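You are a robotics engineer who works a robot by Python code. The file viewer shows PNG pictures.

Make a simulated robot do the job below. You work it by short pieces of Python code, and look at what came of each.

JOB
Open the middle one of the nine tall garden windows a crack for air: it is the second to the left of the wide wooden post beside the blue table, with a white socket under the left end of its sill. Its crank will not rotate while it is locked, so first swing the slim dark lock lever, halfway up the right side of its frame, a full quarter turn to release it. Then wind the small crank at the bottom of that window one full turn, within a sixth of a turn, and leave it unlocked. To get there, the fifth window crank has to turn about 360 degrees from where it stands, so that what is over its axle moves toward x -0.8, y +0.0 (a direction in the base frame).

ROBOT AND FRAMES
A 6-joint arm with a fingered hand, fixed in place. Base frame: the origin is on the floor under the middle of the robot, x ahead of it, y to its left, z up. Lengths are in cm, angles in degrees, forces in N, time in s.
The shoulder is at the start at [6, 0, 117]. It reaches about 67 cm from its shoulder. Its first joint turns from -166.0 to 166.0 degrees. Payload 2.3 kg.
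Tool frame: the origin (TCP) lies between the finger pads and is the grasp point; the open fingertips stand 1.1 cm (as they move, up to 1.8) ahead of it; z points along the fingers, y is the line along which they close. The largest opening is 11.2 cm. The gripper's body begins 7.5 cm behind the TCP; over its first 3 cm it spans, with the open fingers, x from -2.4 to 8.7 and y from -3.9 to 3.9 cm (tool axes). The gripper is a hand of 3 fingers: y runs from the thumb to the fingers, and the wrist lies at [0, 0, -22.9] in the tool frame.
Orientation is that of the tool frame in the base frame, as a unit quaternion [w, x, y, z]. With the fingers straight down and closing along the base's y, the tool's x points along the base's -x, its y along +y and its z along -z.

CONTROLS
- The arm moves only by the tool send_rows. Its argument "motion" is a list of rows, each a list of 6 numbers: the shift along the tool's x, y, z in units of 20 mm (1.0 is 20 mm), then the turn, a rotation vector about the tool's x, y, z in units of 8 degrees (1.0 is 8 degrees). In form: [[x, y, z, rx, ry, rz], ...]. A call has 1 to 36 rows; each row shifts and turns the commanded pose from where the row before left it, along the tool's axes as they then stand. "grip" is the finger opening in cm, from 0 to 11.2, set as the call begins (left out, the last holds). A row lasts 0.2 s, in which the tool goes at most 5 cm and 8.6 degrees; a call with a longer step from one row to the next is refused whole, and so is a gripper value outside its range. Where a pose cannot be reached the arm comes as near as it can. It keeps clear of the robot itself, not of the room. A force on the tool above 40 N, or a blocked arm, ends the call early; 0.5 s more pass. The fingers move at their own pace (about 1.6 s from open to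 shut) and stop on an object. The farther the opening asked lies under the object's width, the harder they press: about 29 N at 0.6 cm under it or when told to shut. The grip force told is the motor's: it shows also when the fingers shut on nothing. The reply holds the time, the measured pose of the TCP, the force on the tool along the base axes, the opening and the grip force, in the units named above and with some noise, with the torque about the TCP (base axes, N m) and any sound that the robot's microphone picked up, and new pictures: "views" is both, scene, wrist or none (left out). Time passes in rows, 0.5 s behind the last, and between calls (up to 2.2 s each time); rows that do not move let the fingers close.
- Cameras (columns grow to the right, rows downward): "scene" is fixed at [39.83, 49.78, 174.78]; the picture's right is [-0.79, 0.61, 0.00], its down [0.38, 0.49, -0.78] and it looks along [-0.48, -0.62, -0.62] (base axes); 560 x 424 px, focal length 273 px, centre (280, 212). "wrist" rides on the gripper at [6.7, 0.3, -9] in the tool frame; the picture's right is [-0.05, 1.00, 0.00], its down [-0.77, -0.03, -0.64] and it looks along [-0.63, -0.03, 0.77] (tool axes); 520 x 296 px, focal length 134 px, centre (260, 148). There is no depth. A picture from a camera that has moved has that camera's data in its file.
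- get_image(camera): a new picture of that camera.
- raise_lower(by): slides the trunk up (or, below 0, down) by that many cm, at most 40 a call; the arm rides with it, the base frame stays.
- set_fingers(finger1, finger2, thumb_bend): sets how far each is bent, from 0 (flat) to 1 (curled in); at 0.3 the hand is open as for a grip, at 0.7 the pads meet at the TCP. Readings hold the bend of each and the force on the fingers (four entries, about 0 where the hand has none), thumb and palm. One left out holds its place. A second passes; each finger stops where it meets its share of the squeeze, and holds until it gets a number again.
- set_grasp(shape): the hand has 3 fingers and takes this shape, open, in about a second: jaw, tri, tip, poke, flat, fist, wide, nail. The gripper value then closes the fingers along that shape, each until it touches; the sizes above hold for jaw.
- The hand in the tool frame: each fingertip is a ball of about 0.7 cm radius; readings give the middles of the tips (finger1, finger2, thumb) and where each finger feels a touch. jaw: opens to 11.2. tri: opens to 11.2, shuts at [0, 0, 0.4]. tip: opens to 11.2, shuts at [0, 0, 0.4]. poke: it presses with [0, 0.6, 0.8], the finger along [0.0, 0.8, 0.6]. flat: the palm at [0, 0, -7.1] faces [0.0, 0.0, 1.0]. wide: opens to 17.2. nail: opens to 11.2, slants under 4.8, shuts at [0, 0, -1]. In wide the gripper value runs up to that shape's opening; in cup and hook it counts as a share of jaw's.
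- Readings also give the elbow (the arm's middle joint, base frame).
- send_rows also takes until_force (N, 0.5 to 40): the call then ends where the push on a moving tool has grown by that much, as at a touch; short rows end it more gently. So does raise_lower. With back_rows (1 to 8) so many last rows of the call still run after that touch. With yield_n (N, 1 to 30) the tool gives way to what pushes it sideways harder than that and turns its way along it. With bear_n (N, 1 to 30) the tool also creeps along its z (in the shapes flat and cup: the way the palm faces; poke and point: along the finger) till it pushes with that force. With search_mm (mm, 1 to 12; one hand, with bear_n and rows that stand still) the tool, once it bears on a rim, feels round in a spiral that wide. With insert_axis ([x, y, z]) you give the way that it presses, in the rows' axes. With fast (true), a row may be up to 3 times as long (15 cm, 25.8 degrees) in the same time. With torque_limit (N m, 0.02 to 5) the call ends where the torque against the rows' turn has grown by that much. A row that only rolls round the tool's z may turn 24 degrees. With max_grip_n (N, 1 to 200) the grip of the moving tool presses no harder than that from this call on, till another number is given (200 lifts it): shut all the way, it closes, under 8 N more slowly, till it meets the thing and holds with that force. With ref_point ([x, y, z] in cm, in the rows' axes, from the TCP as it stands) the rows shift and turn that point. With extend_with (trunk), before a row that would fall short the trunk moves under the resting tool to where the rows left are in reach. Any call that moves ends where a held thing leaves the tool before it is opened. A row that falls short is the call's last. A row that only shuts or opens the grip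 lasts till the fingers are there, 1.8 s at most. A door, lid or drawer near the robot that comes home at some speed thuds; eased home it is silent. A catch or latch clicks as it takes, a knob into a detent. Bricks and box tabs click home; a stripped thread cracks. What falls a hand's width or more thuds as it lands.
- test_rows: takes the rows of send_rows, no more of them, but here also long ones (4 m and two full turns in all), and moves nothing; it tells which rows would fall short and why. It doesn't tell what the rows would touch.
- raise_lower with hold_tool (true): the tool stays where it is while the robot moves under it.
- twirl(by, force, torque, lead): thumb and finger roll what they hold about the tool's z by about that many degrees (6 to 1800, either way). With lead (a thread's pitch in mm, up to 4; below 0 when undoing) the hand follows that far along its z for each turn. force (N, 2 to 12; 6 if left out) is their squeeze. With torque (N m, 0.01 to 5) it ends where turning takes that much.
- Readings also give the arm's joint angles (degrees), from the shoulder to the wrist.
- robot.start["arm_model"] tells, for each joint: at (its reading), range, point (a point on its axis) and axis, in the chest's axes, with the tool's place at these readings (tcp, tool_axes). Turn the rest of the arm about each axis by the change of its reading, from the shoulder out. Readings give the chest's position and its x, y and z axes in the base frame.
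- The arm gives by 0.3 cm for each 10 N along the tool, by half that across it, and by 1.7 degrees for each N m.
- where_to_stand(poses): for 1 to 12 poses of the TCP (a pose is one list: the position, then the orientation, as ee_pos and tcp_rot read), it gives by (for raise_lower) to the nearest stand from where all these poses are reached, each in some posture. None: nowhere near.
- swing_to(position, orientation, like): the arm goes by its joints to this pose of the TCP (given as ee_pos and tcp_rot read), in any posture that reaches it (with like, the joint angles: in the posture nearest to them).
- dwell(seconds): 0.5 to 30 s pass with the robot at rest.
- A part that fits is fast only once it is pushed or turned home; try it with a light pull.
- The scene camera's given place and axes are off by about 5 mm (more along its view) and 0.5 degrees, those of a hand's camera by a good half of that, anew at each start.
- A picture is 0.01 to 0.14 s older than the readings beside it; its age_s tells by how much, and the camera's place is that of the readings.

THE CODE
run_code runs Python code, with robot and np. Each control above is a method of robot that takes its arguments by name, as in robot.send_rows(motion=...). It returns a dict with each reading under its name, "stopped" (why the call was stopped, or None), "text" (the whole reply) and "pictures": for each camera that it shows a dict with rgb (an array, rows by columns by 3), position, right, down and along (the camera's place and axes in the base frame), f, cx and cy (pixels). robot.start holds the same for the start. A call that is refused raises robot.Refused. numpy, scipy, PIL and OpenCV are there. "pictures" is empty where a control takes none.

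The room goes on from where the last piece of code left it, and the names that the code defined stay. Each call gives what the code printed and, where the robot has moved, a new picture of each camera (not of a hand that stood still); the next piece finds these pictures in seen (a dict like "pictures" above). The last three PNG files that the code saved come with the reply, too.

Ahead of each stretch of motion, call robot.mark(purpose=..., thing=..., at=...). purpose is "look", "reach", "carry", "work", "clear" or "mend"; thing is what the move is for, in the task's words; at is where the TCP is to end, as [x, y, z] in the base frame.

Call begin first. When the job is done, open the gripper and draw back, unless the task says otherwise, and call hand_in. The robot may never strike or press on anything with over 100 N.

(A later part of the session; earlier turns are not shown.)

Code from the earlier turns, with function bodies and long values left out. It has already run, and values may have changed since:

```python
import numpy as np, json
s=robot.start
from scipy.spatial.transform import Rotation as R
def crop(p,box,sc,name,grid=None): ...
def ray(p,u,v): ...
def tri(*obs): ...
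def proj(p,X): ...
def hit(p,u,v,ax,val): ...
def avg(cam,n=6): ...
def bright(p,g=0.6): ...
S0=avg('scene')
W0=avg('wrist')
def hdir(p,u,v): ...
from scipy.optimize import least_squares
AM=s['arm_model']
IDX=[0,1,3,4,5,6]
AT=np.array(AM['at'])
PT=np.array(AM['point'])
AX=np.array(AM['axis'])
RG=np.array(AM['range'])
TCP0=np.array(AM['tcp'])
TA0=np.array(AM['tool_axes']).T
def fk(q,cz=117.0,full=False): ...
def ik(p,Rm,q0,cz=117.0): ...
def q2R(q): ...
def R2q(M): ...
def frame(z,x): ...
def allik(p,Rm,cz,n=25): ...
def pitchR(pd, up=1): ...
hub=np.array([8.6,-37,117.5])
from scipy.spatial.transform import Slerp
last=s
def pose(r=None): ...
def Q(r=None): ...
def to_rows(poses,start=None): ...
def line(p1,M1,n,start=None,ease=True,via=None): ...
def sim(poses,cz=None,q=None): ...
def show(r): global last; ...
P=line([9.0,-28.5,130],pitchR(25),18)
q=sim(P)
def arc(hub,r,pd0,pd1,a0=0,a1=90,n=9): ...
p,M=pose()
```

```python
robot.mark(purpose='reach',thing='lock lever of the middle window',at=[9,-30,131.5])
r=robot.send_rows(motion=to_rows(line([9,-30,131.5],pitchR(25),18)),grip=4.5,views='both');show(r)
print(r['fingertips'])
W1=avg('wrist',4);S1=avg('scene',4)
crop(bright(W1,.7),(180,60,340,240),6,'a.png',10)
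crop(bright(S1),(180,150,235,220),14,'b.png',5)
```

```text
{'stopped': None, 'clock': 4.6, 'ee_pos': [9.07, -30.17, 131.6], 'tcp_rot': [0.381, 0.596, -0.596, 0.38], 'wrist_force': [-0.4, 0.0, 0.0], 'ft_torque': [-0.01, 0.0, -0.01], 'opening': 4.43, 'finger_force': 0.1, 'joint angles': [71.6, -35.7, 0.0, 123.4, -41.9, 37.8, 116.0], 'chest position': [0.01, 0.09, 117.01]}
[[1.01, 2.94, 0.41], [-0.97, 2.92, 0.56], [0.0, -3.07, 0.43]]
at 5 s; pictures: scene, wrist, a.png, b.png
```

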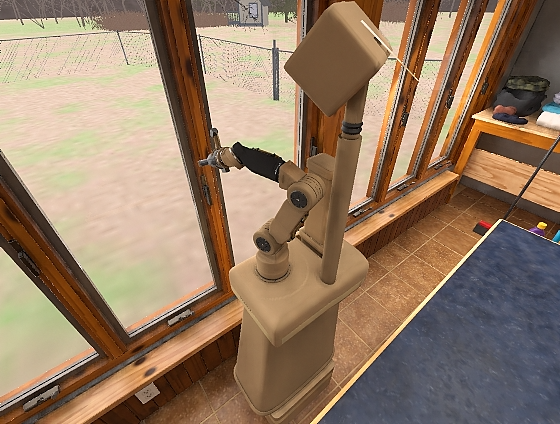

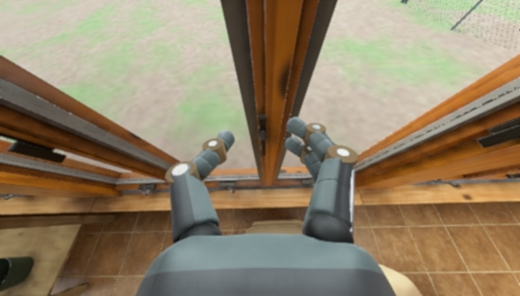

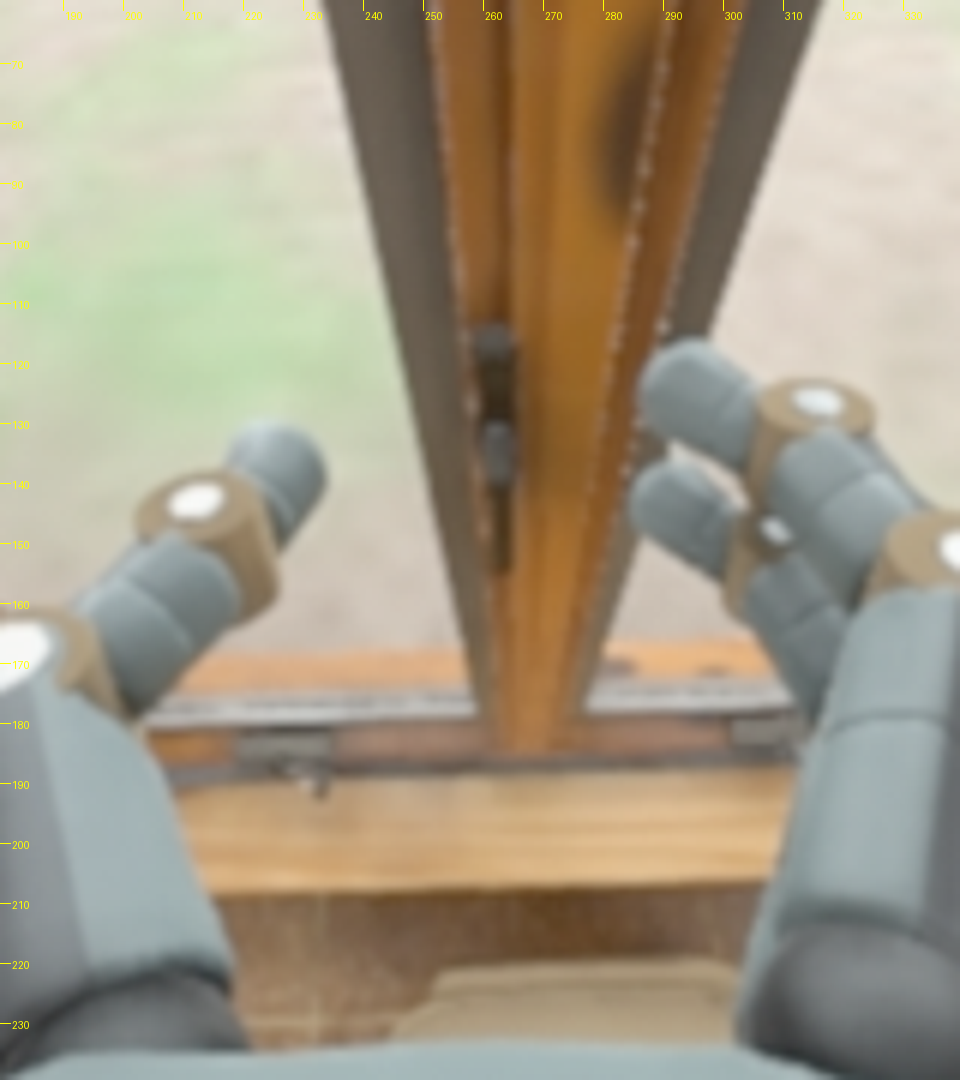

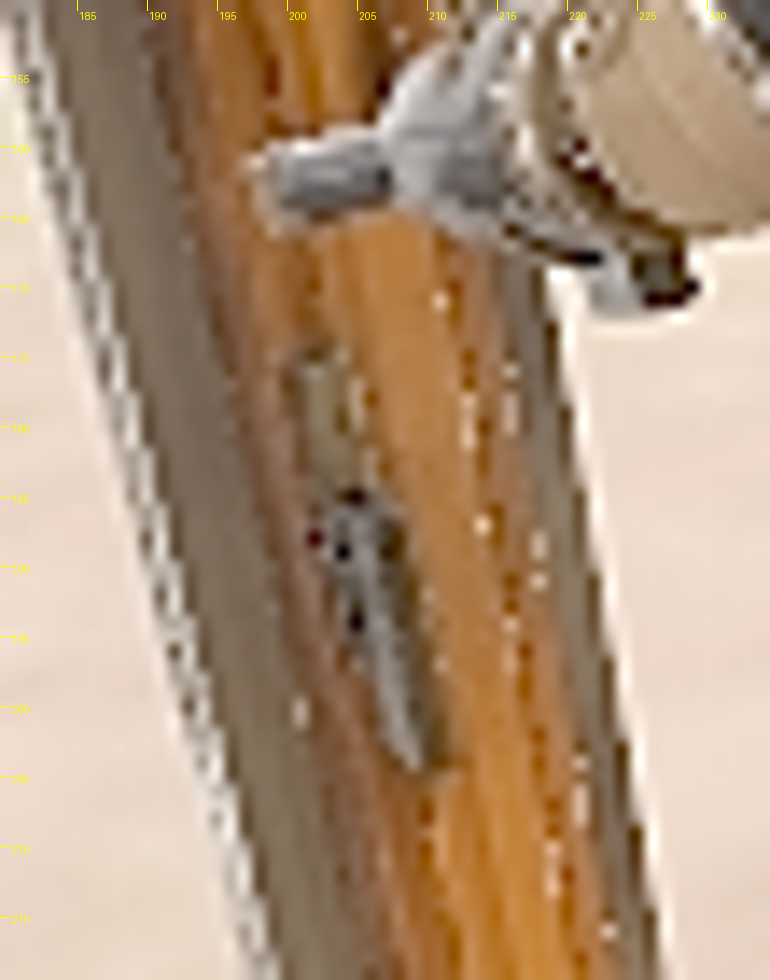

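```python
crop(bright(W1,.6),(0,120,90,185),14,'a.png',10)
crop(bright(W1,.6),(450,100,520,170),14,'b.png',10)
crop(bright(W1,.6),(245,105,280,165),18,'c.png',5)
print(W1['position'])
print('tip',tri((W1,263,155),(W0,148,52)),tri((W1,263,155),(S0,208,206)))
print('hubfront',tri((W1,262.5,140),(W0,107,58)),tri((W1,262.5,140),(S0,205,188.5)))
print('plate top front',tri((W1,262,119),(W0,49,62)),tri((W1,262,119),(S0,199.5,177.5)))
```

```text
[  8.82 -24.67 141.46]
tip (array([  8.96, -39.66, 105.37]), [0.15, 0.15]) (array([  8.76, -38.46, 107.71]), [0.39, 0.39])
hubfront (array([  8.97, -39.8 , 114.15]), [0.07, 0.07]) (array([  8.64, -38.29, 116.33]), [0.46, 0.46])
plate top front (array([  8.84, -42.36, 118.67]), [0.12, 0.12]) (array([  8.73, -41.06, 120.01]), [0.29, 0.29])
at 5 s; pictures: a.png, b.png, c.png
```

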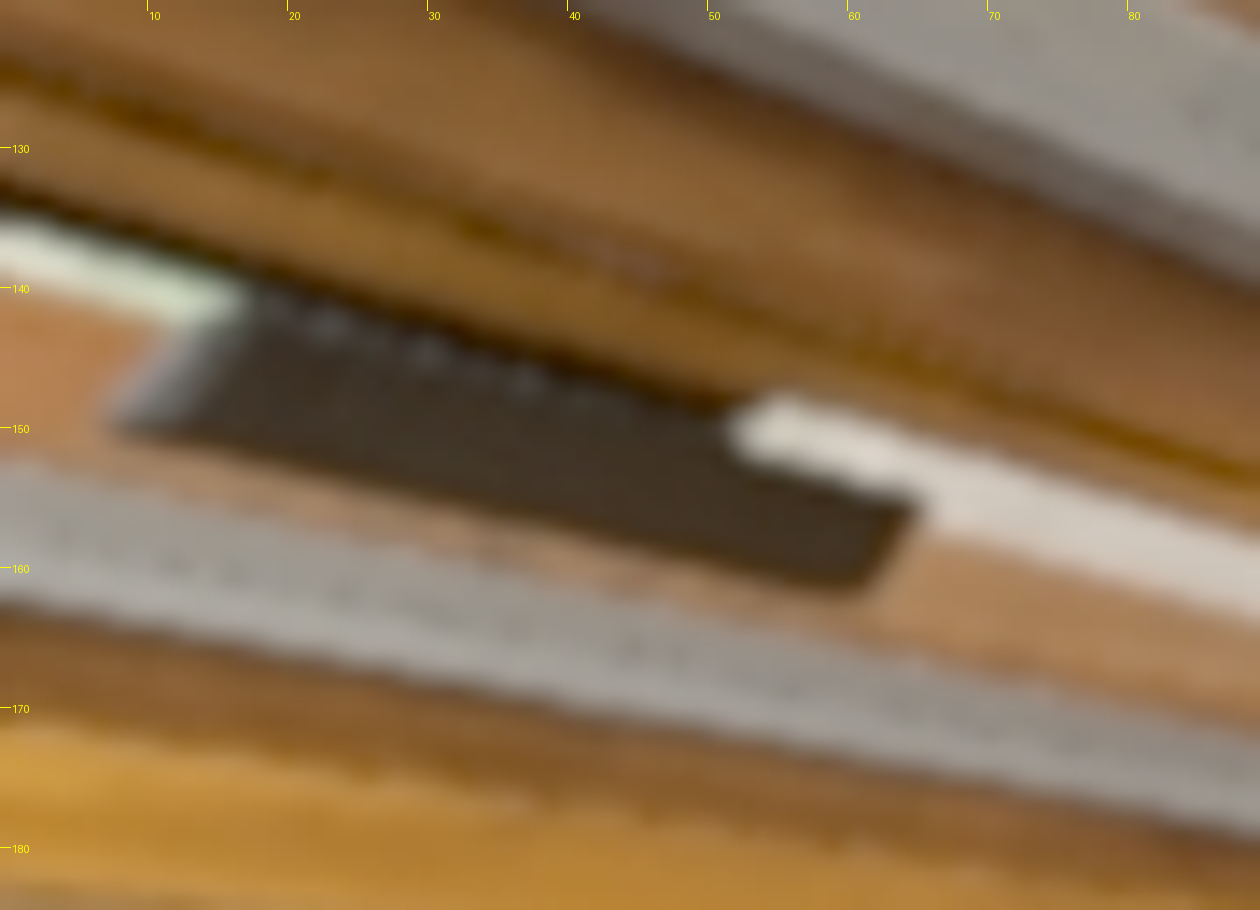

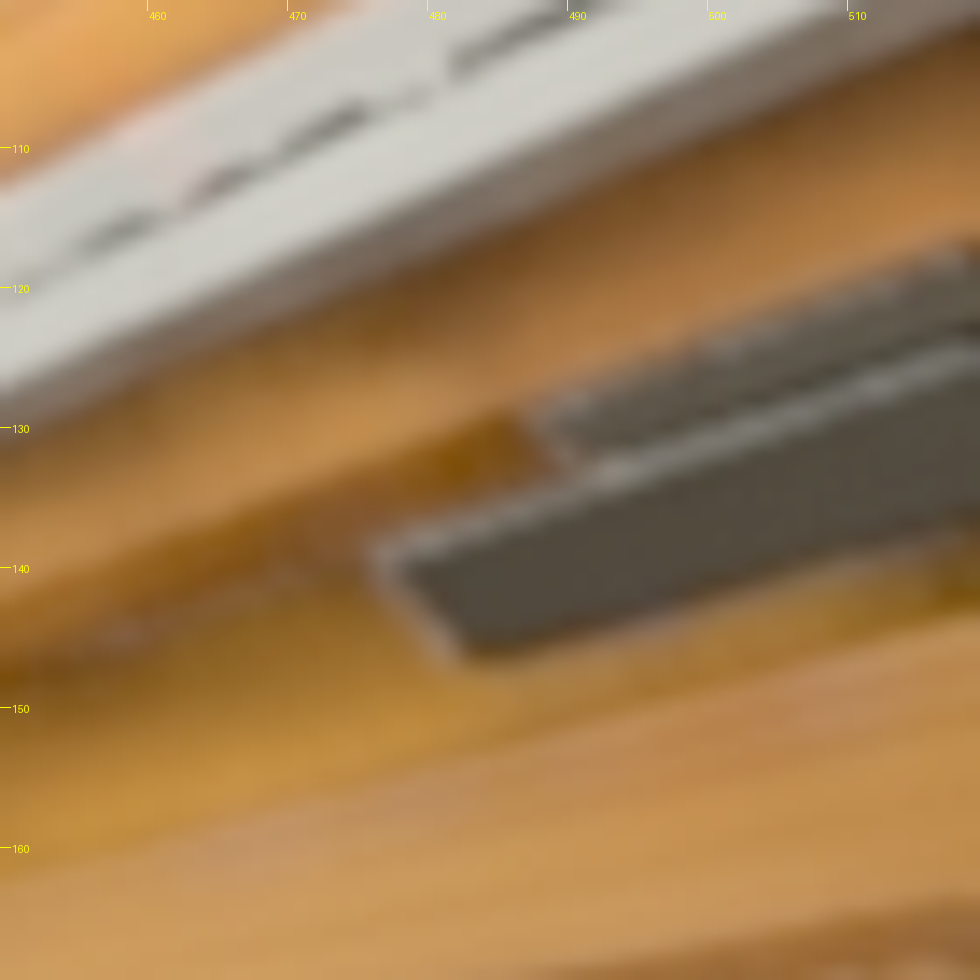

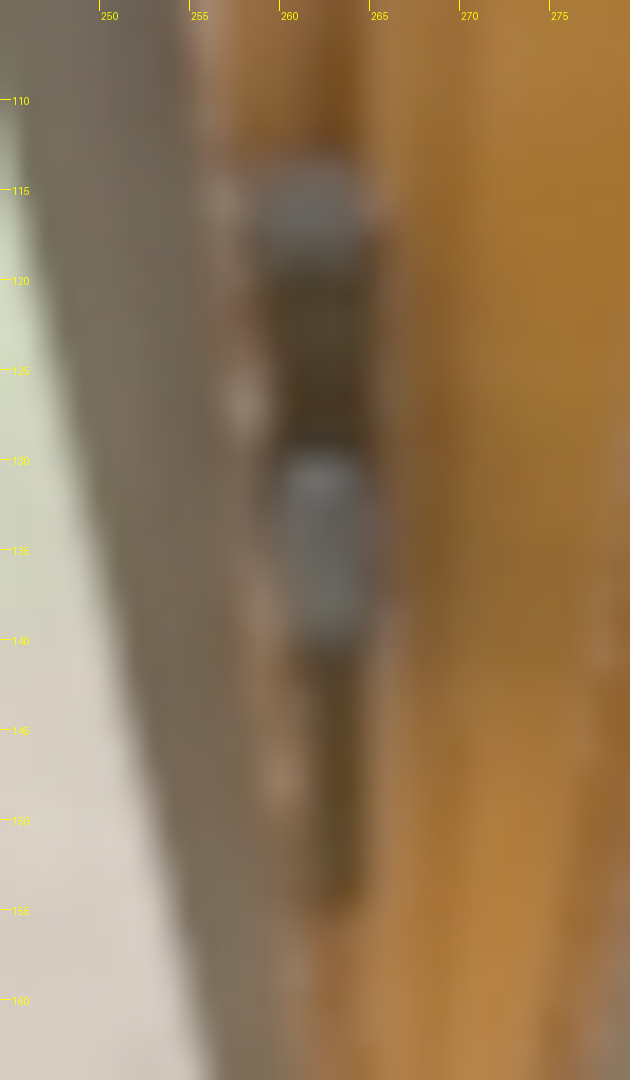

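```python
robot.mark(purpose='reach',thing='lock lever of the middle window',at=[9,-30,119.5])
r=robot.raise_lower(by=-12);show(r)
W2=avg('wrist',4);S2=avg('scene',4)
print(W2['position'])
crop(bright(W2,.6),(215,45,315,165),9,'a.png',5)
crop(bright(W2,.6),(0,70,90,160),12,'b.png',10)
crop(bright(W2,.6),(430,50,520,140),12,'c.png',10)
```

```text
{'stopped': None, 'clock': 6.6, 'ee_pos': [9.02, -30.17, 119.47], 'tcp_rot': [0.381, 0.597, -0.596, 0.38], 'wrist_force': [0.4, -0.4, 0.2], 'ft_torque': [0.04, 0.01, 0.01], 'opening': 4.43, 'finger_force': 0.0, 'joint angles': [71.3, -35.6, 0.0, 123.4, -42.5, 37.9, 116.7], 'chest position': [-0.06, 0.21, 105.06]}
[  8.86 -24.68 129.5 ]
at 7 s; pictures: scene, wrist, a.png, b.png, c.png
```

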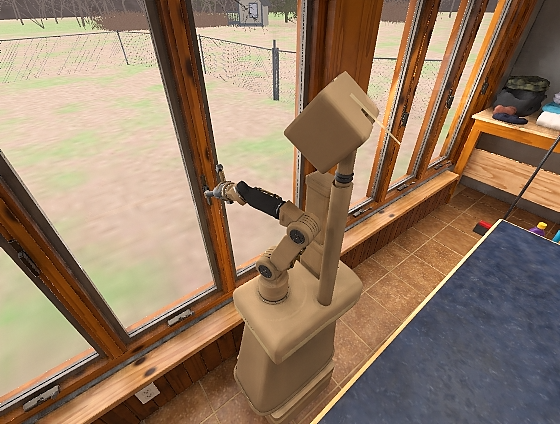

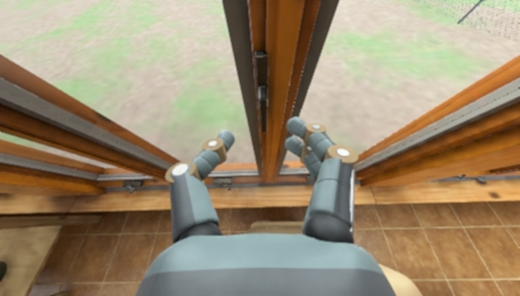

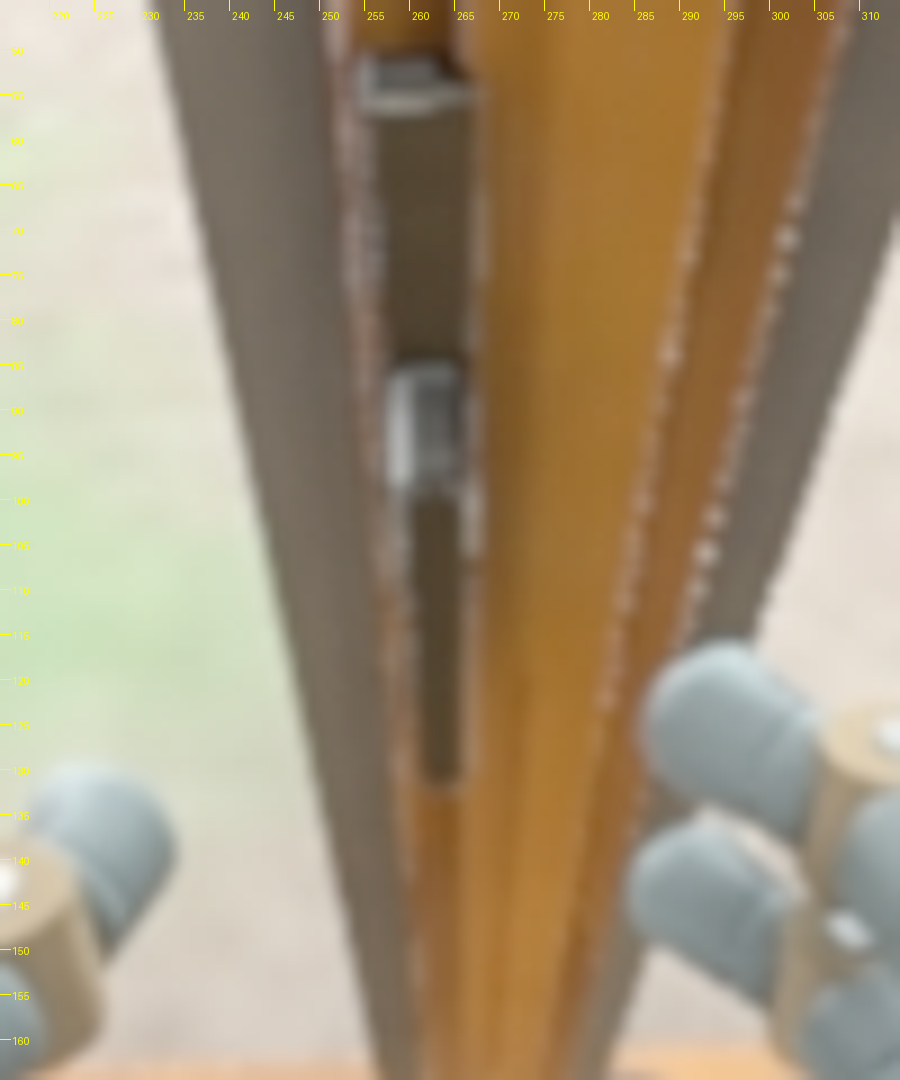

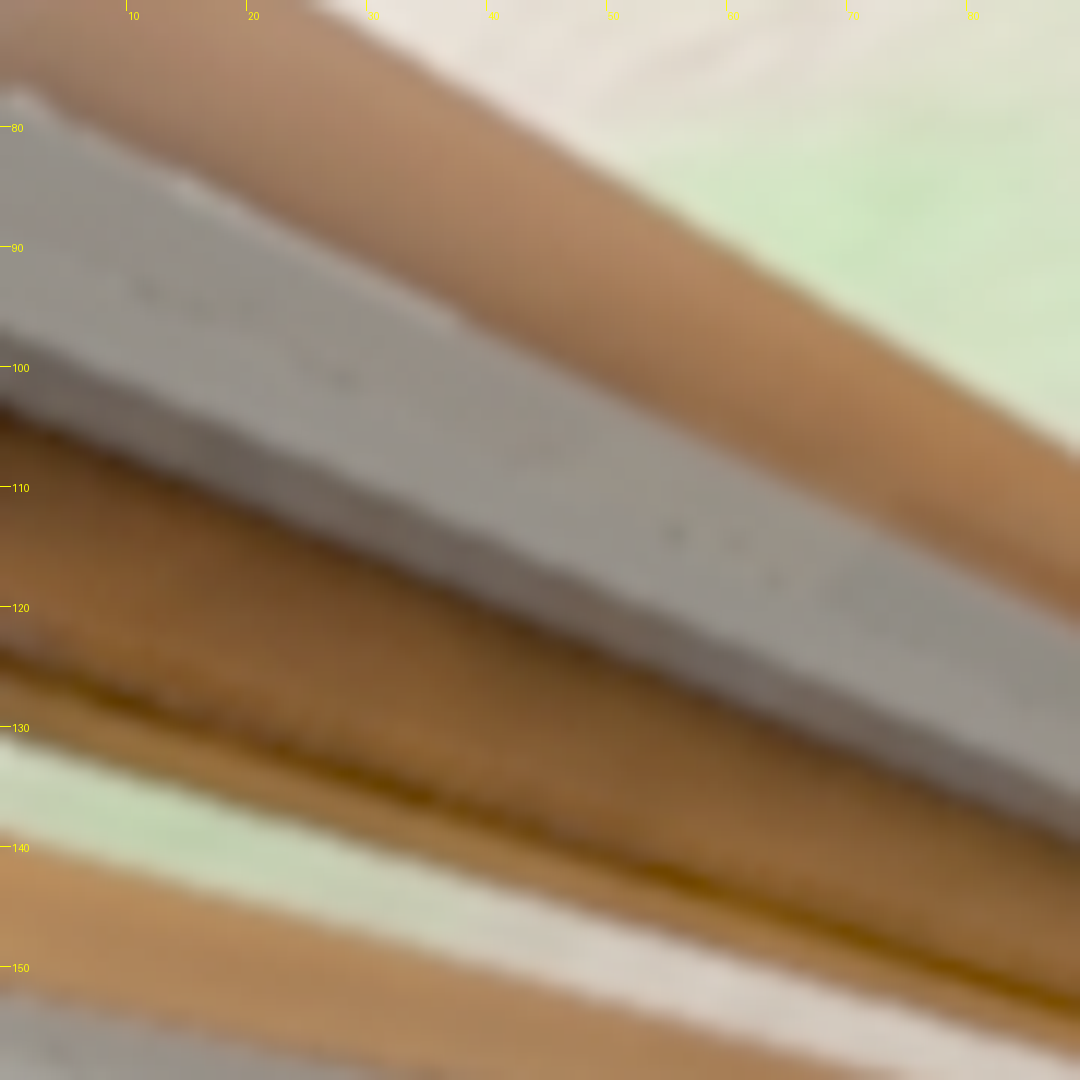

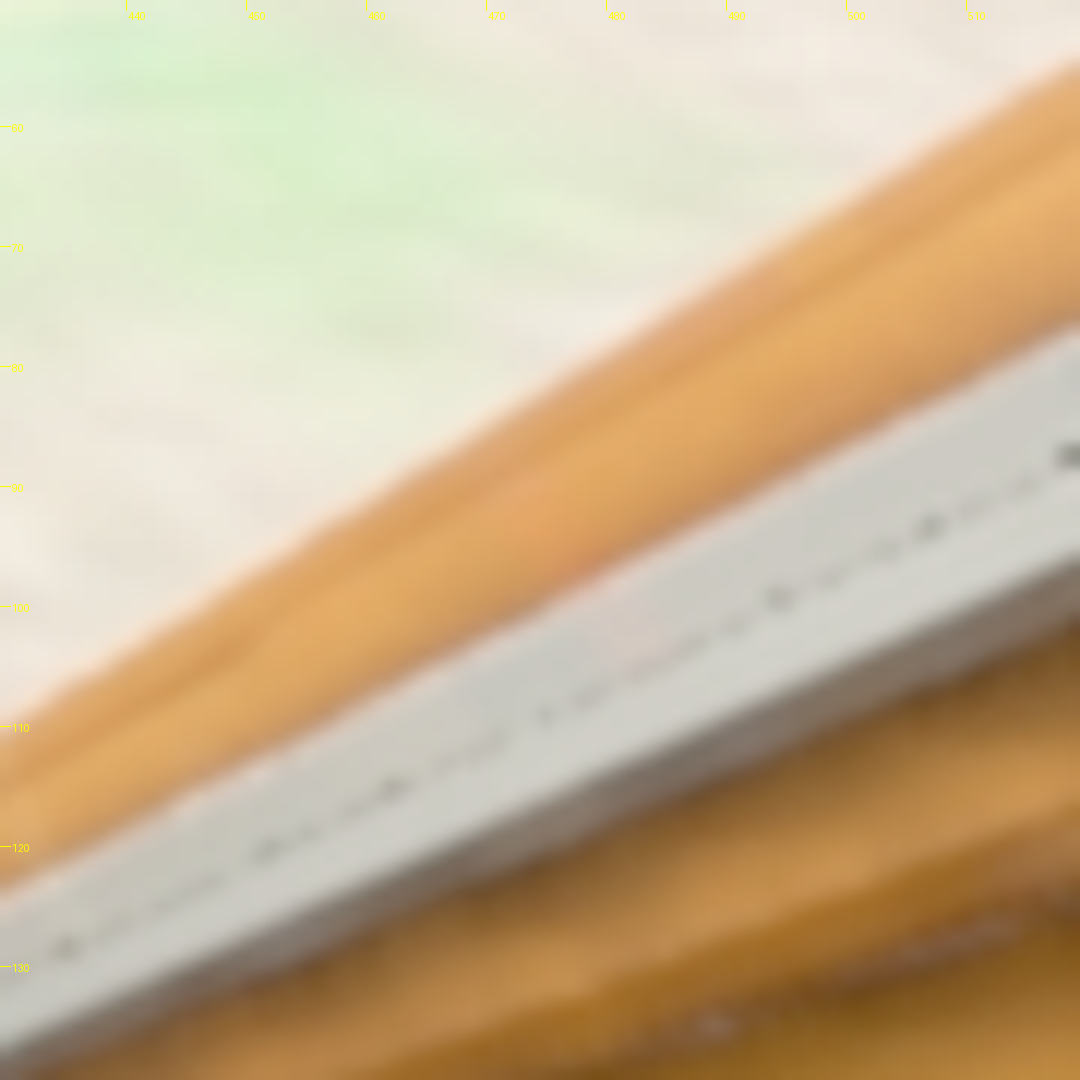

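```python
def adj(p,e):
    B=np.c_[p['right'],p['down'],p['along']];B2=B@R.from_rotvec(np.radians(e[3:6])).as_matrix()
    q=dict(p);q['position']=p['position']+B@e[:3];q['right'],q['down'],q['along']=B2.T;return q
views={'W0':W0,'W1':W1,'W2':W2,'S':S0}
obs={'tip':{'W0':(148,52),'W1':(263,155),'W2':(263.3,132),'S':(210.5,204)},
'hubF':{'W0':(107,58),'W1':(262.5,140.5),'W2':(262.5,99),'S':(207.3,186.5)},
'hubB':{'W0':(88.5,58),'W1':(262.3,129.7),'W2':(262,85)},
'plateF':{'W0':(48,62),'W1':(262,119),'W2':(261,56.5),'S':(202,175.3)},
'plateB':{'W1':(262,113.3),'W2':(260,51)},
'knob':{'W0':(231,86),'W1':(233,190.5),'S':(192.3,312.5)},
'hR':{'W0':(221,84.5),'W1':(235,181.3),'S':(188,308.5)},
'hL':{'W0':(224.5,102.5),'W1':(218.5,181.5),'S':(167.5,320.5)}}
p2,M2=pose();ft=np.array(last['fingertips']);p0,M0=pose(s);ft0=np.array(s['fingertips'])
known=[('W2',p2+M2@ft[0],(295.3,125.5)),('W2',p2+M2@ft[1],(292,143.5)),('W2',p2+M2@ft[2],(225,138)),
       ('S',p0+M0@ft0[0],(224.5,197.8)),('S',p0+M0@ft0[1],(219,200))]
def bundle(obs,known,views):
    names=list(obs);X0=np.array([tri(*[(views[k],*uv) for k,uv in obs[n].items()])[0] for n in names])
    def f(x):
        V={k:adj(v,x[6:12] if k[0]=='S' else x[:6]) for k,v in views.items()};X=x[12:].reshape(-1,3)
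        res=[x[:3]/.25,x[3:6]/.3,x[6:9]/.5,x[9:12]/.5]
        for n,Xi in zip(names,X):
            for k,uv in obs[n].items(): res.append((proj(V[k],Xi)-np.array(uv)-.5)/.7)
        for k,Xi,uv in known: res.append((proj(V[k],Xi)-np.array(uv)-.5)/1.2)
        return np.concatenate(res)
    r=least_squares(f,np.r_[np.zeros(12),X0.ravel()],loss='soft_l1');sd=np.sqrt(np.diag(np.linalg.inv(r.jac.T@r.jac)))
    print('ew',r.x[:6],'es',r.x[6:12],'rms',np.sqrt(np.mean(r.fun[12:]**2)))
    for n,Xi,si in zip(names,r.x[12:].reshape(-1,3),sd[12:].reshape(-1,3)): print(n,Xi,si)
    return r.x[:6],r.x[6:12],dict(zip(names,r.x[12:].reshape(-1,3)))
for k,X,uv in known: print(proj(views[k],X),uv)
ew,es,PTS=bundle(obs,known,views)
for n in obs: 
    if 'W2' in obs[n]: print(n,tri((W1,*(np.array(obs[n]['W1'])+.5)),(W2,*(np.array(obs[n]['W2'])+.5))))
W1a=adj(W1,ew)
for nm,uv in dict(topF=(9,150.3),botF=(61,162),botB=(66,155.5),plateBot=(52,151),topB=(16,141)).items(): print(nm,[hit(W1a,uv[0]+.5,uv[1]+.5,0,x) for x in(59,61,63)])
for nm,uv in dict(botF=(483,146.5),botB=(477.5,139.5),plateBotF=(491,132.5),plateBotB=(487,129)).items(): print(nm,[hit(W1a,uv[0]+.5,uv[1]+.5,0,x) for x in(-43,-45,-47)])
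```

```text
[296.4  126.55] (295.3, 125.5)
[293.12 144.37] (292, 143.5)
[226.61 139.19] (225, 138)
[221.36 200.8 ] (224.5, 197.8)
[215.1  203.34] (219, 200)
ew [ 0.01  0.09 -0.21 -0.01 -0.04 -0.33] es [-0.15  0.3  -0.08 -0.27 -0.73  0.08] rms 0.5270103002515576
tip [  8.82 -38.46 107.51] [0.1  0.39 0.58]
hubF [  8.86 -38.26 116.12] [0.09 0.39 0.41]
hubB [  8.83 -41.41 115.56] [0.1  0.58 0.62]
plateF [  8.76 -41.29 119.9 ] [0.08 0.37 0.26]
plateB [  8.87 -42.84 119.66] [0.1  0.38 0.26]
knob [ 29.96 -37.23  49.78] [0.35 0.52 1.27]
hR [ 30.29 -44.64  44.25] [0.38 0.65 1.46]
hL [ 41.64 -44.36  45.05] [0.48 0.63 1.4 ]
tip (array([  8.82, -38.74, 107.16]), [0.14, 0.14])
hubF (array([  8.8 , -38.59, 115.83]), [0.12, 0.12])
hubB (array([  8.78, -41.43, 115.75]), [0.11, 0.11])
plateF (array([  8.78, -41.3 , 119.83]), [0.08, 0.08])
plateB (array([  8.81, -43.01, 119.51]), [0.01, 0.01])
topF [array([ 59.  , -36.12, 119.52]), array([ 61.  , -36.58, 118.64]), array([ 63.  , -37.05, 117.76])]
botF [array([ 59.  , -36.27, 112.15]), array([ 61.  , -36.74, 110.97]), array([ 63.  , -37.21, 109.8 ])]
botB [array([ 59.  , -38.05, 112.03]), array([ 61.  , -38.59, 110.86]), array([ 63.  , -39.13, 109.68])]
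plateBot [array([ 59.  , -38.18, 114.56]), array([ 61.  , -38.72, 113.49]), array([ 63.  , -39.27, 112.41])]
topB [array([ 59.  , -38.15, 119.63]), array([ 61.  , -38.69, 118.76]), array([ 63.  , -39.23, 117.88])]
botF [array([-43.  , -37.51, 111.22]), array([-45.  , -38.02, 110.05]), array([-47.  , -38.52, 108.87])]
botB [array([-43.  , -39.38, 111.25]), array([-45.  , -39.96, 110.08]), array([-47.  , -40.53, 108.91])]
plateBotF [array([-43.  , -39.88, 113.64]), array([-45.  , -40.47, 112.56]), array([-47.  , -41.06, 111.48])]
plateBotB [array([-43.  , -40.89, 113.54]), array([-45.  , -41.52, 112.46]), array([-47.  , -42.15, 111.37])]
at 7 s; pictures: none, as the robot has not moved
```

```python
robot.mark(purpose='reach',thing='lock lever of the middle window',at=[8.8,-35.6,111])
r=robot.raise_lower(by=-6);show(r)
W3=avg('wrist',3)
r=robot.send_rows(motion=to_rows(line([8.82,-35.6,111.0],pitchR(25),5)),grip=3.6,views='both');show(r)
W4=avg('wrist',6);S4=avg('scene',2)
crop(bright(W4,.55),(220,0,310,140),9,'a.png',5)
crop(bright(W3,.55),(225,0,305,130),9,'b.png',5)
```

```text
{'stopped': None, 'clock': 7.8, 'ee_pos': [9.06, -30.2, 113.5], 'tcp_rot': [0.381, 0.596, -0.596, 0.38], 'wrist_force': [-0.1, 0.6, -0.3], 'ft_torque': [-0.03, 0.01, -0.02], 'opening': 4.43, 'finger_force': 0.1, 'joint angles': [71.3, -35.7, 0.0, 124.2, -43.0, 37.4, 117.5], 'chest position': [-0.01, 0.23, 99.22]}
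{'stopped': None, 'clock': 9.2, 'ee_pos': [8.78, -35.65, 110.98], 'tcp_rot': [-0.38, -0.596, 0.597, -0.379], 'wrist_force': [-0.5, 0.4, 0.1], 'ft_torque': [0.04, -0.01, 0.0], 'opening': 3.67, 'finger_force': 0.2, 'joint angles': [78.9, -22.4, 0.0, 123.0, -40.2, 20.7, 123.1], 'chest position': [-0.01, 0.21, 99.22]}
at 9 s; pictures: scene, wrist, a.png, b.png
```

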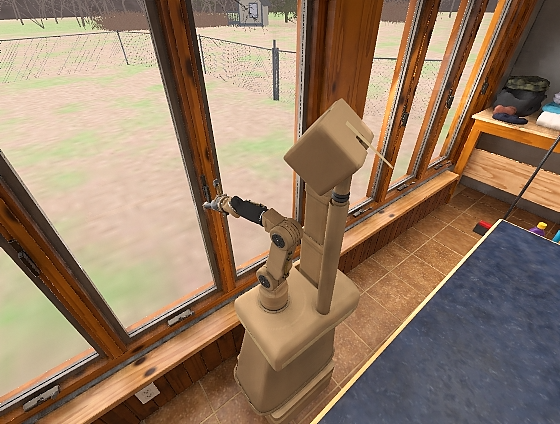

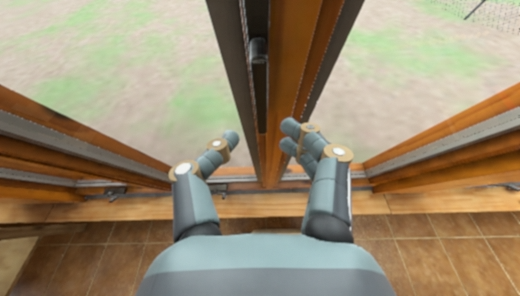

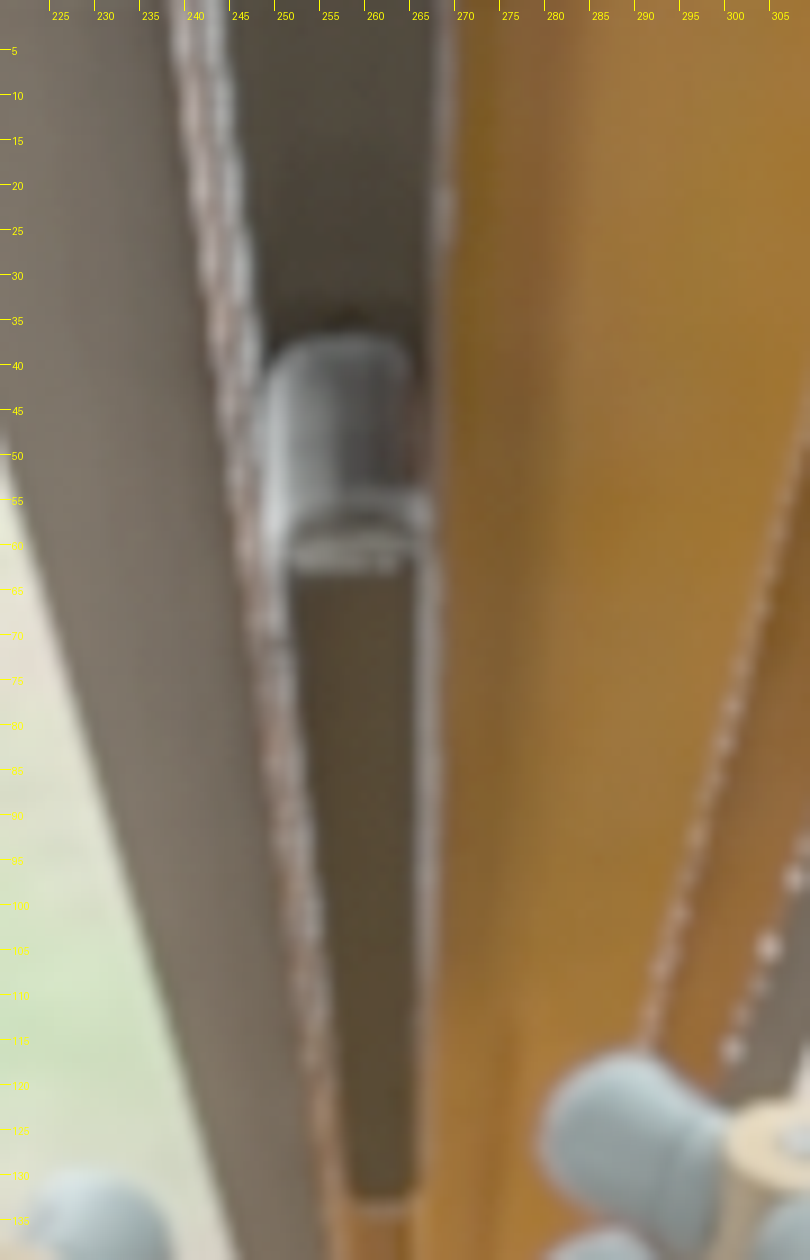

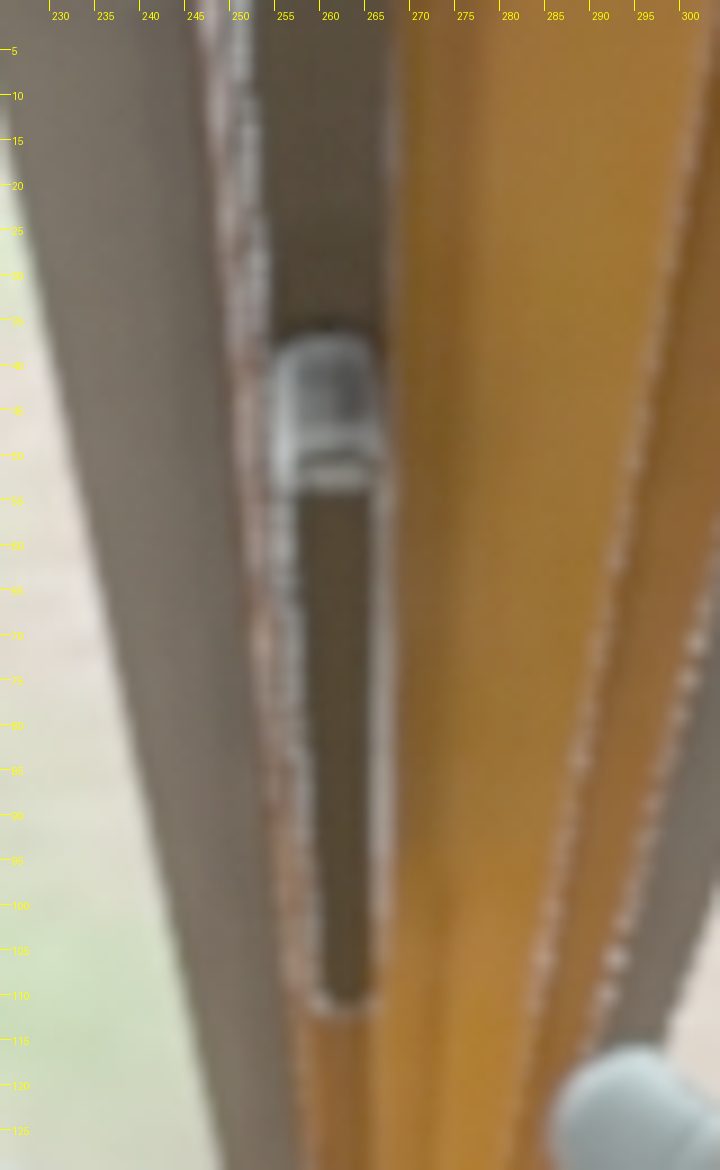

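```python
views.update(W3=W3,W4=W4)
obs['tip'].update(W3=(262.6,112),W4=(262,133.3))
obs['hubB'].update(W3=(260.8,36.5),W4=(257.5,36.5))
obs['bladeTop']={'W2':(262.5,99),'W3':(261.8,53.7),'W4':(258.5,63),'W1':(262.5,140.5)}
obs['bossF']={'W3':(261.5,49),'W4':(259,55.5)}
obs.pop('hubF',None)
ew,es,PTS=bundle(obs,known,views)
A={k:adj(v,es if k=='S' else ew) for k,v in views.items()}
def vline(lst):
    Am=[];b=[]
    for k,u,v in lst:
        o,d=hdir(A[k],u+.5,v+.5);n=np.array([-d[1],d[0]]);Am.append(n);b.append(n@o)
    x=np.linalg.lstsq(np.array(Am),np.array(b),rcond=None)[0];return x,np.array(Am)@x-np.array(b)
print('mullion -x edge',vline([('W4',301.5,72),('W4',295,102),('W3',294.5,46),('W3',286,94),('W2',292,71),('W2',284,111),('W1',289.5,70),('S',213,178),('S',216,193)]))
print('blade +x/-x',[hit(A['W4'],u+.5,80.5,1,-38.5) for u in(250.5,268)])
print('boss',[hit(A['W4'],u+.5,58.5,1,-38.7) for u in(248.5,267.5)])
piv=np.array([8.85,-39.3,115.6])
def swing(piv,p0,M0,angs):
    out=[]
    for a in angs:
        Rr=R.from_rotvec([0,-np.radians(a),0]).as_matrix();out.append((piv+Rr@(p0-piv),Rr@M0))
    return out
g=np.array([8.85,-39.1,109.6]);P=line(g,pitchR(25),2)+swing(piv,g,pitchR(25),np.arange(7.5,98,7.5))
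sim(P);print(robot.test_rows(motion=to_rows(P))['text'])
```

```text
ew [-0.03  0.07 -0.26 -0.24  0.02 -0.14] es [-0.19  0.35 -0.04 -0.22 -0.66  0.2 ] rms 0.7922476594524983
tip [  8.8  -38.17 107.89] [0.08 0.31 0.45]
hubB [  8.79 -40.62 116.31] [0.07 0.34 0.2 ]
plateF [  8.73 -41.13 119.97] [0.08 0.36 0.26]
plateB [  8.85 -42.71 119.69] [0.1  0.38 0.26]
knob [ 29.92 -36.83  50.67] [0.35 0.5  1.24]
hR [ 30.24 -44.12  45.27] [0.38 0.63 1.44]
hL [ 41.5  -43.91  45.98] [0.47 0.61 1.36]
bladeTop [  8.76 -38.28 116.03] [0.07 0.27 0.23]
bossF [  8.7  -35.01 118.33] [0.07 1.75 1.  ]
mullion -x edge (array([  5.48, -38.94]), array([-0.26, -0.15, -0.07, -0.07,  0.22,  0.18, -0.06,  0.07,  0.14]))
blade +x/-x [array([  9.4 , -38.5 , 114.67]), array([  8.15, -38.5 , 114.6 ])]
boss [array([  9.38, -38.7 , 116.07]), array([  8.2 , -38.7 , 116.01])]
[  8.8 -37.4 110.3] [ 81. -19. 122. -39.  17. 124.] 0.0 elb [  5.   4. 122.]
[  8.8 -39.1 109.6] [ 82. -14. 120. -43.  14. 129.] 0.0 elb [  6.   3. 122.]
[  9.6 -39.1 109.7] [ 83. -14. 120. -22.  11. 116.] 0.0 elb [  6.   3. 122.]
[ 10.4 -39.1 109.8] [ 84. -14. 120.   7.   9.  95.] 0.0 elb [  6.   3. 122.]
[ 11.1 -39.1 110.1] [ 86. -14. 121.  38.  10.  69.] 0.0 elb [  6.   3. 122.]
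[ 11.8 -39.1 110.4] [ 87. -14. 121.  61.  12.  51.] 0.0 elb [  6.   3. 122.]
[ 12.5 -39.1 110.8] [ 89. -14. 122.  77.  16.  41.] 0.0 elb [  6.   3. 122.]
[ 13.1 -39.1 111.4] [ 90. -14. 123.  87.  20.  35.] 0.0 elb [  6.   3. 122.]
[ 13.6 -39.1 111.9] [ 91. -14. 124.  94.  24.  32.] 0.0 elb [  6.   3. 122.]
[ 14.  -39.1 112.6] [ 91. -14. 125. 100.  28.  31.] 0.0 elb [  6.   2. 122.]
[ 14.4 -39.1 113.3] [ 92. -13. 126. 106.  32.  31.] 0.0 elb [  6.   2. 122.]
[ 14.6 -39.1 114. ] [ 93. -13. 127. 110.  36.  31.] 0.0 elb [  6.   2. 122.]
[ 14.8 -39.1 114.8] [ 93. -13. 128. 114.  40.  31.] 0.0 elb [  6.   2. 122.]
[ 14.8 -39.1 115.6] [ 93. -12. 129. 118.  44.  32.] 0.0 elb [  6.   2. 122.]
[ 14.8 -39.1 116.4] [ 93. -12. 130. 122.  47.  34.] 0.0 elb [  6.   2. 122.]
every row is in reach
fingertips at the last pose, as now bent (base frame): [[14.3, -39.8, 113.9], [16.1, -39.0, 114.2], [14.5, -39.3, 119.0]]
at 9 s; pictures: scene, wrist
```

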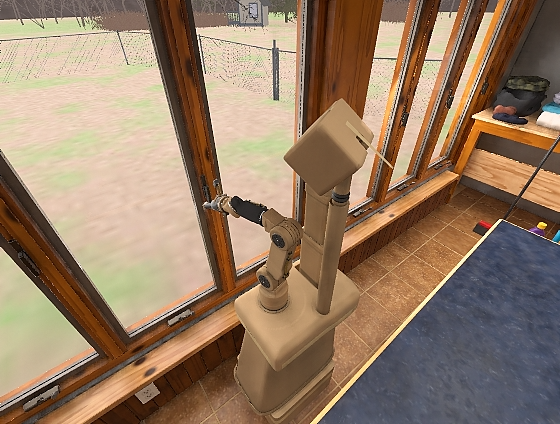

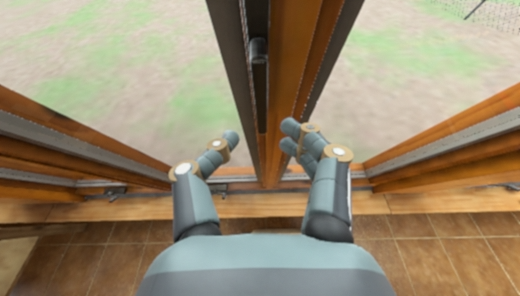

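```python
def edgepts(p,rows,u0,u1):
    out=[]
    g=p['rgb'].astype(float)
    for v,a,b in zip(rows,u0,u1):
        seg=g[v-3:v+4,int(a):int(b),2].mean(0);i=seg.argmax();w=np.clip(seg-np.median(seg),0,None)**2
        out.append((int(a)+(w*np.arange(len(w))).sum()/w.sum(),v))
    return out
for k,(pa,pb) in dict(W4=((304.5,58),(290.5,116)),W3=((301,15),(282,115)),W2=((294.5,58),(282,121)),W1=((290,68),(281,120))).items():
    vs=np.linspace(pa[1],pb[1],6).astype(int);us=np.interp(vs,[pa[1],pb[1]],[pa[0],pb[0]])
    e=edgepts(views[k],vs,us-3,us+4)
    t=[hdir(A[k],u+.5,v+.5)[1] for u,v in e];print(k,A[k]['position'],np.array([d[0]/-d[1] for d in t])*100)
for uv in((213,178),(214,187),(216,193),(218,211),(219.5,217)):print('S',hit(A['S'],uv[0]+.5,uv[1]+.5,0,5.3),hit(A['S'],uv[0]+.5,uv[1]+.5,0,5.0))
for uv in((100,23),(150,28),(190,31)):print('W0',hit(A['W0'],uv[0]+.5,uv[1]+.5,1,-39),hit(A['W0'],uv[0]+.5,uv[1]+.5,1,-41))
crop(bright(W0,.6),(0,0,230,70),7,'a.png',10)
crop(bright(W4,.6),(200,0,370,200),6,'b.png',10)
for pd in(31,):
    P=line(g,pitchR(pd),2)+swing(piv,g,pitchR(pd),np.arange(7.5,98,7.5));sim(P)
```

```text
W4 [  8.65 -30.08 121.18] [-33.21 -33.26 -33.52 -33.42 -33.47 -33.54]
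W3 [  8.91 -24.6  123.95] [-23.96 -23.96 -24.08 -24.2  -24.38 -24.31]
W2 [  8.88 -24.51 129.71] [-24.22 -24.36 -24.57 -24.43 -24.71 -25.03]
W1 [  8.84 -24.5  141.67] [-22.93 -23.15 -23.08 -23.07 -23.05 -23.  ]
S [  5.3  -39.2  118.33] [  5.   -39.97 117.85]
S [  5.3  -39.95 113.73] [  5.   -40.72 113.21]
S [  5.3  -39.02 111.29] [  5.   -39.79 110.74]
S [  5.3  -40.61 100.91] [  5.   -41.39 100.27]
S [  5.3  -40.21  97.78] [  5.   -40.98  97.12]
W0 [  5.34 -39.   113.17] [  5.13 -41.   110.89]
W0 [  5.47 -39.   102.98] [  5.27 -41.    99.72]
W0 [  5.48 -39.    84.14] [  5.28 -41.    79.06]
[  8.8 -37.4 110.3] [ 81. -18. 118. -30.  23. 112.] 0.0 elb [  6.   4. 122.]
[  8.8 -39.1 109.6] [ 82. -12. 112. -25.  25. 105.] 0.0 elb [  6.   2. 122.]
[  9.6 -39.1 109.7] [ 84. -12. 112.  -9.  23.  96.] 0.0 elb [  6.   2. 122.]
[ 10.4 -39.1 109.8] [ 86. -12. 113.   8.  23.  86.] 0.0 elb [  6.   2. 122.]
[ 11.1 -39.1 110.1] [ 89. -12. 114.  25.  23.  75.] 0.0 elb [  6.   2. 122.]
[ 11.8 -39.1 110.4] [ 91. -12. 115.  40.  25.  65.] 0.0 elb [  6.   2. 122.]
[ 12.5 -39.1 110.8] [ 92. -12. 116.  53.  27.  57.] 0.0 elb [  6.   2. 122.]
[ 13.1 -39.1 111.4] [ 94. -12. 117.  64.  31.  51.] 0.0 elb [  6.   2. 122.]
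[ 13.6 -39.1 111.9] [ 96. -11. 118.  73.  34.  46.] 0.0 elb [  6.   2. 122.]
[ 14.  -39.1 112.6] [ 97. -11. 119.  81.  38.  43.] 0.0 elb [  6.   1. 122.]
[ 14.4 -39.1 113.3] [ 98. -11. 121.  87.  42.  41.] 0.0 elb [  6.   1. 122.]
[ 14.6 -39.1 114. ] [ 98. -10. 122.  93.  46.  39.] 0.0 elb [  6.   1. 122.]
[ 14.8 -39.1 114.8] [ 99. -10. 124.  99.  50.  38.] 0.0 elb [  6.   1. 122.]
[ 14.8 -39.1 115.6] [ 99.  -9. 125. 104.  54.  38.] 0.0 elb [  6.   1. 122.]
[ 14.8 -39.1 116.4] [ 99.  -8. 127. 108.  58.  38.] 0.0 elb [  6.   0. 122.]
at 9 s; pictures: a.png, b.png
```

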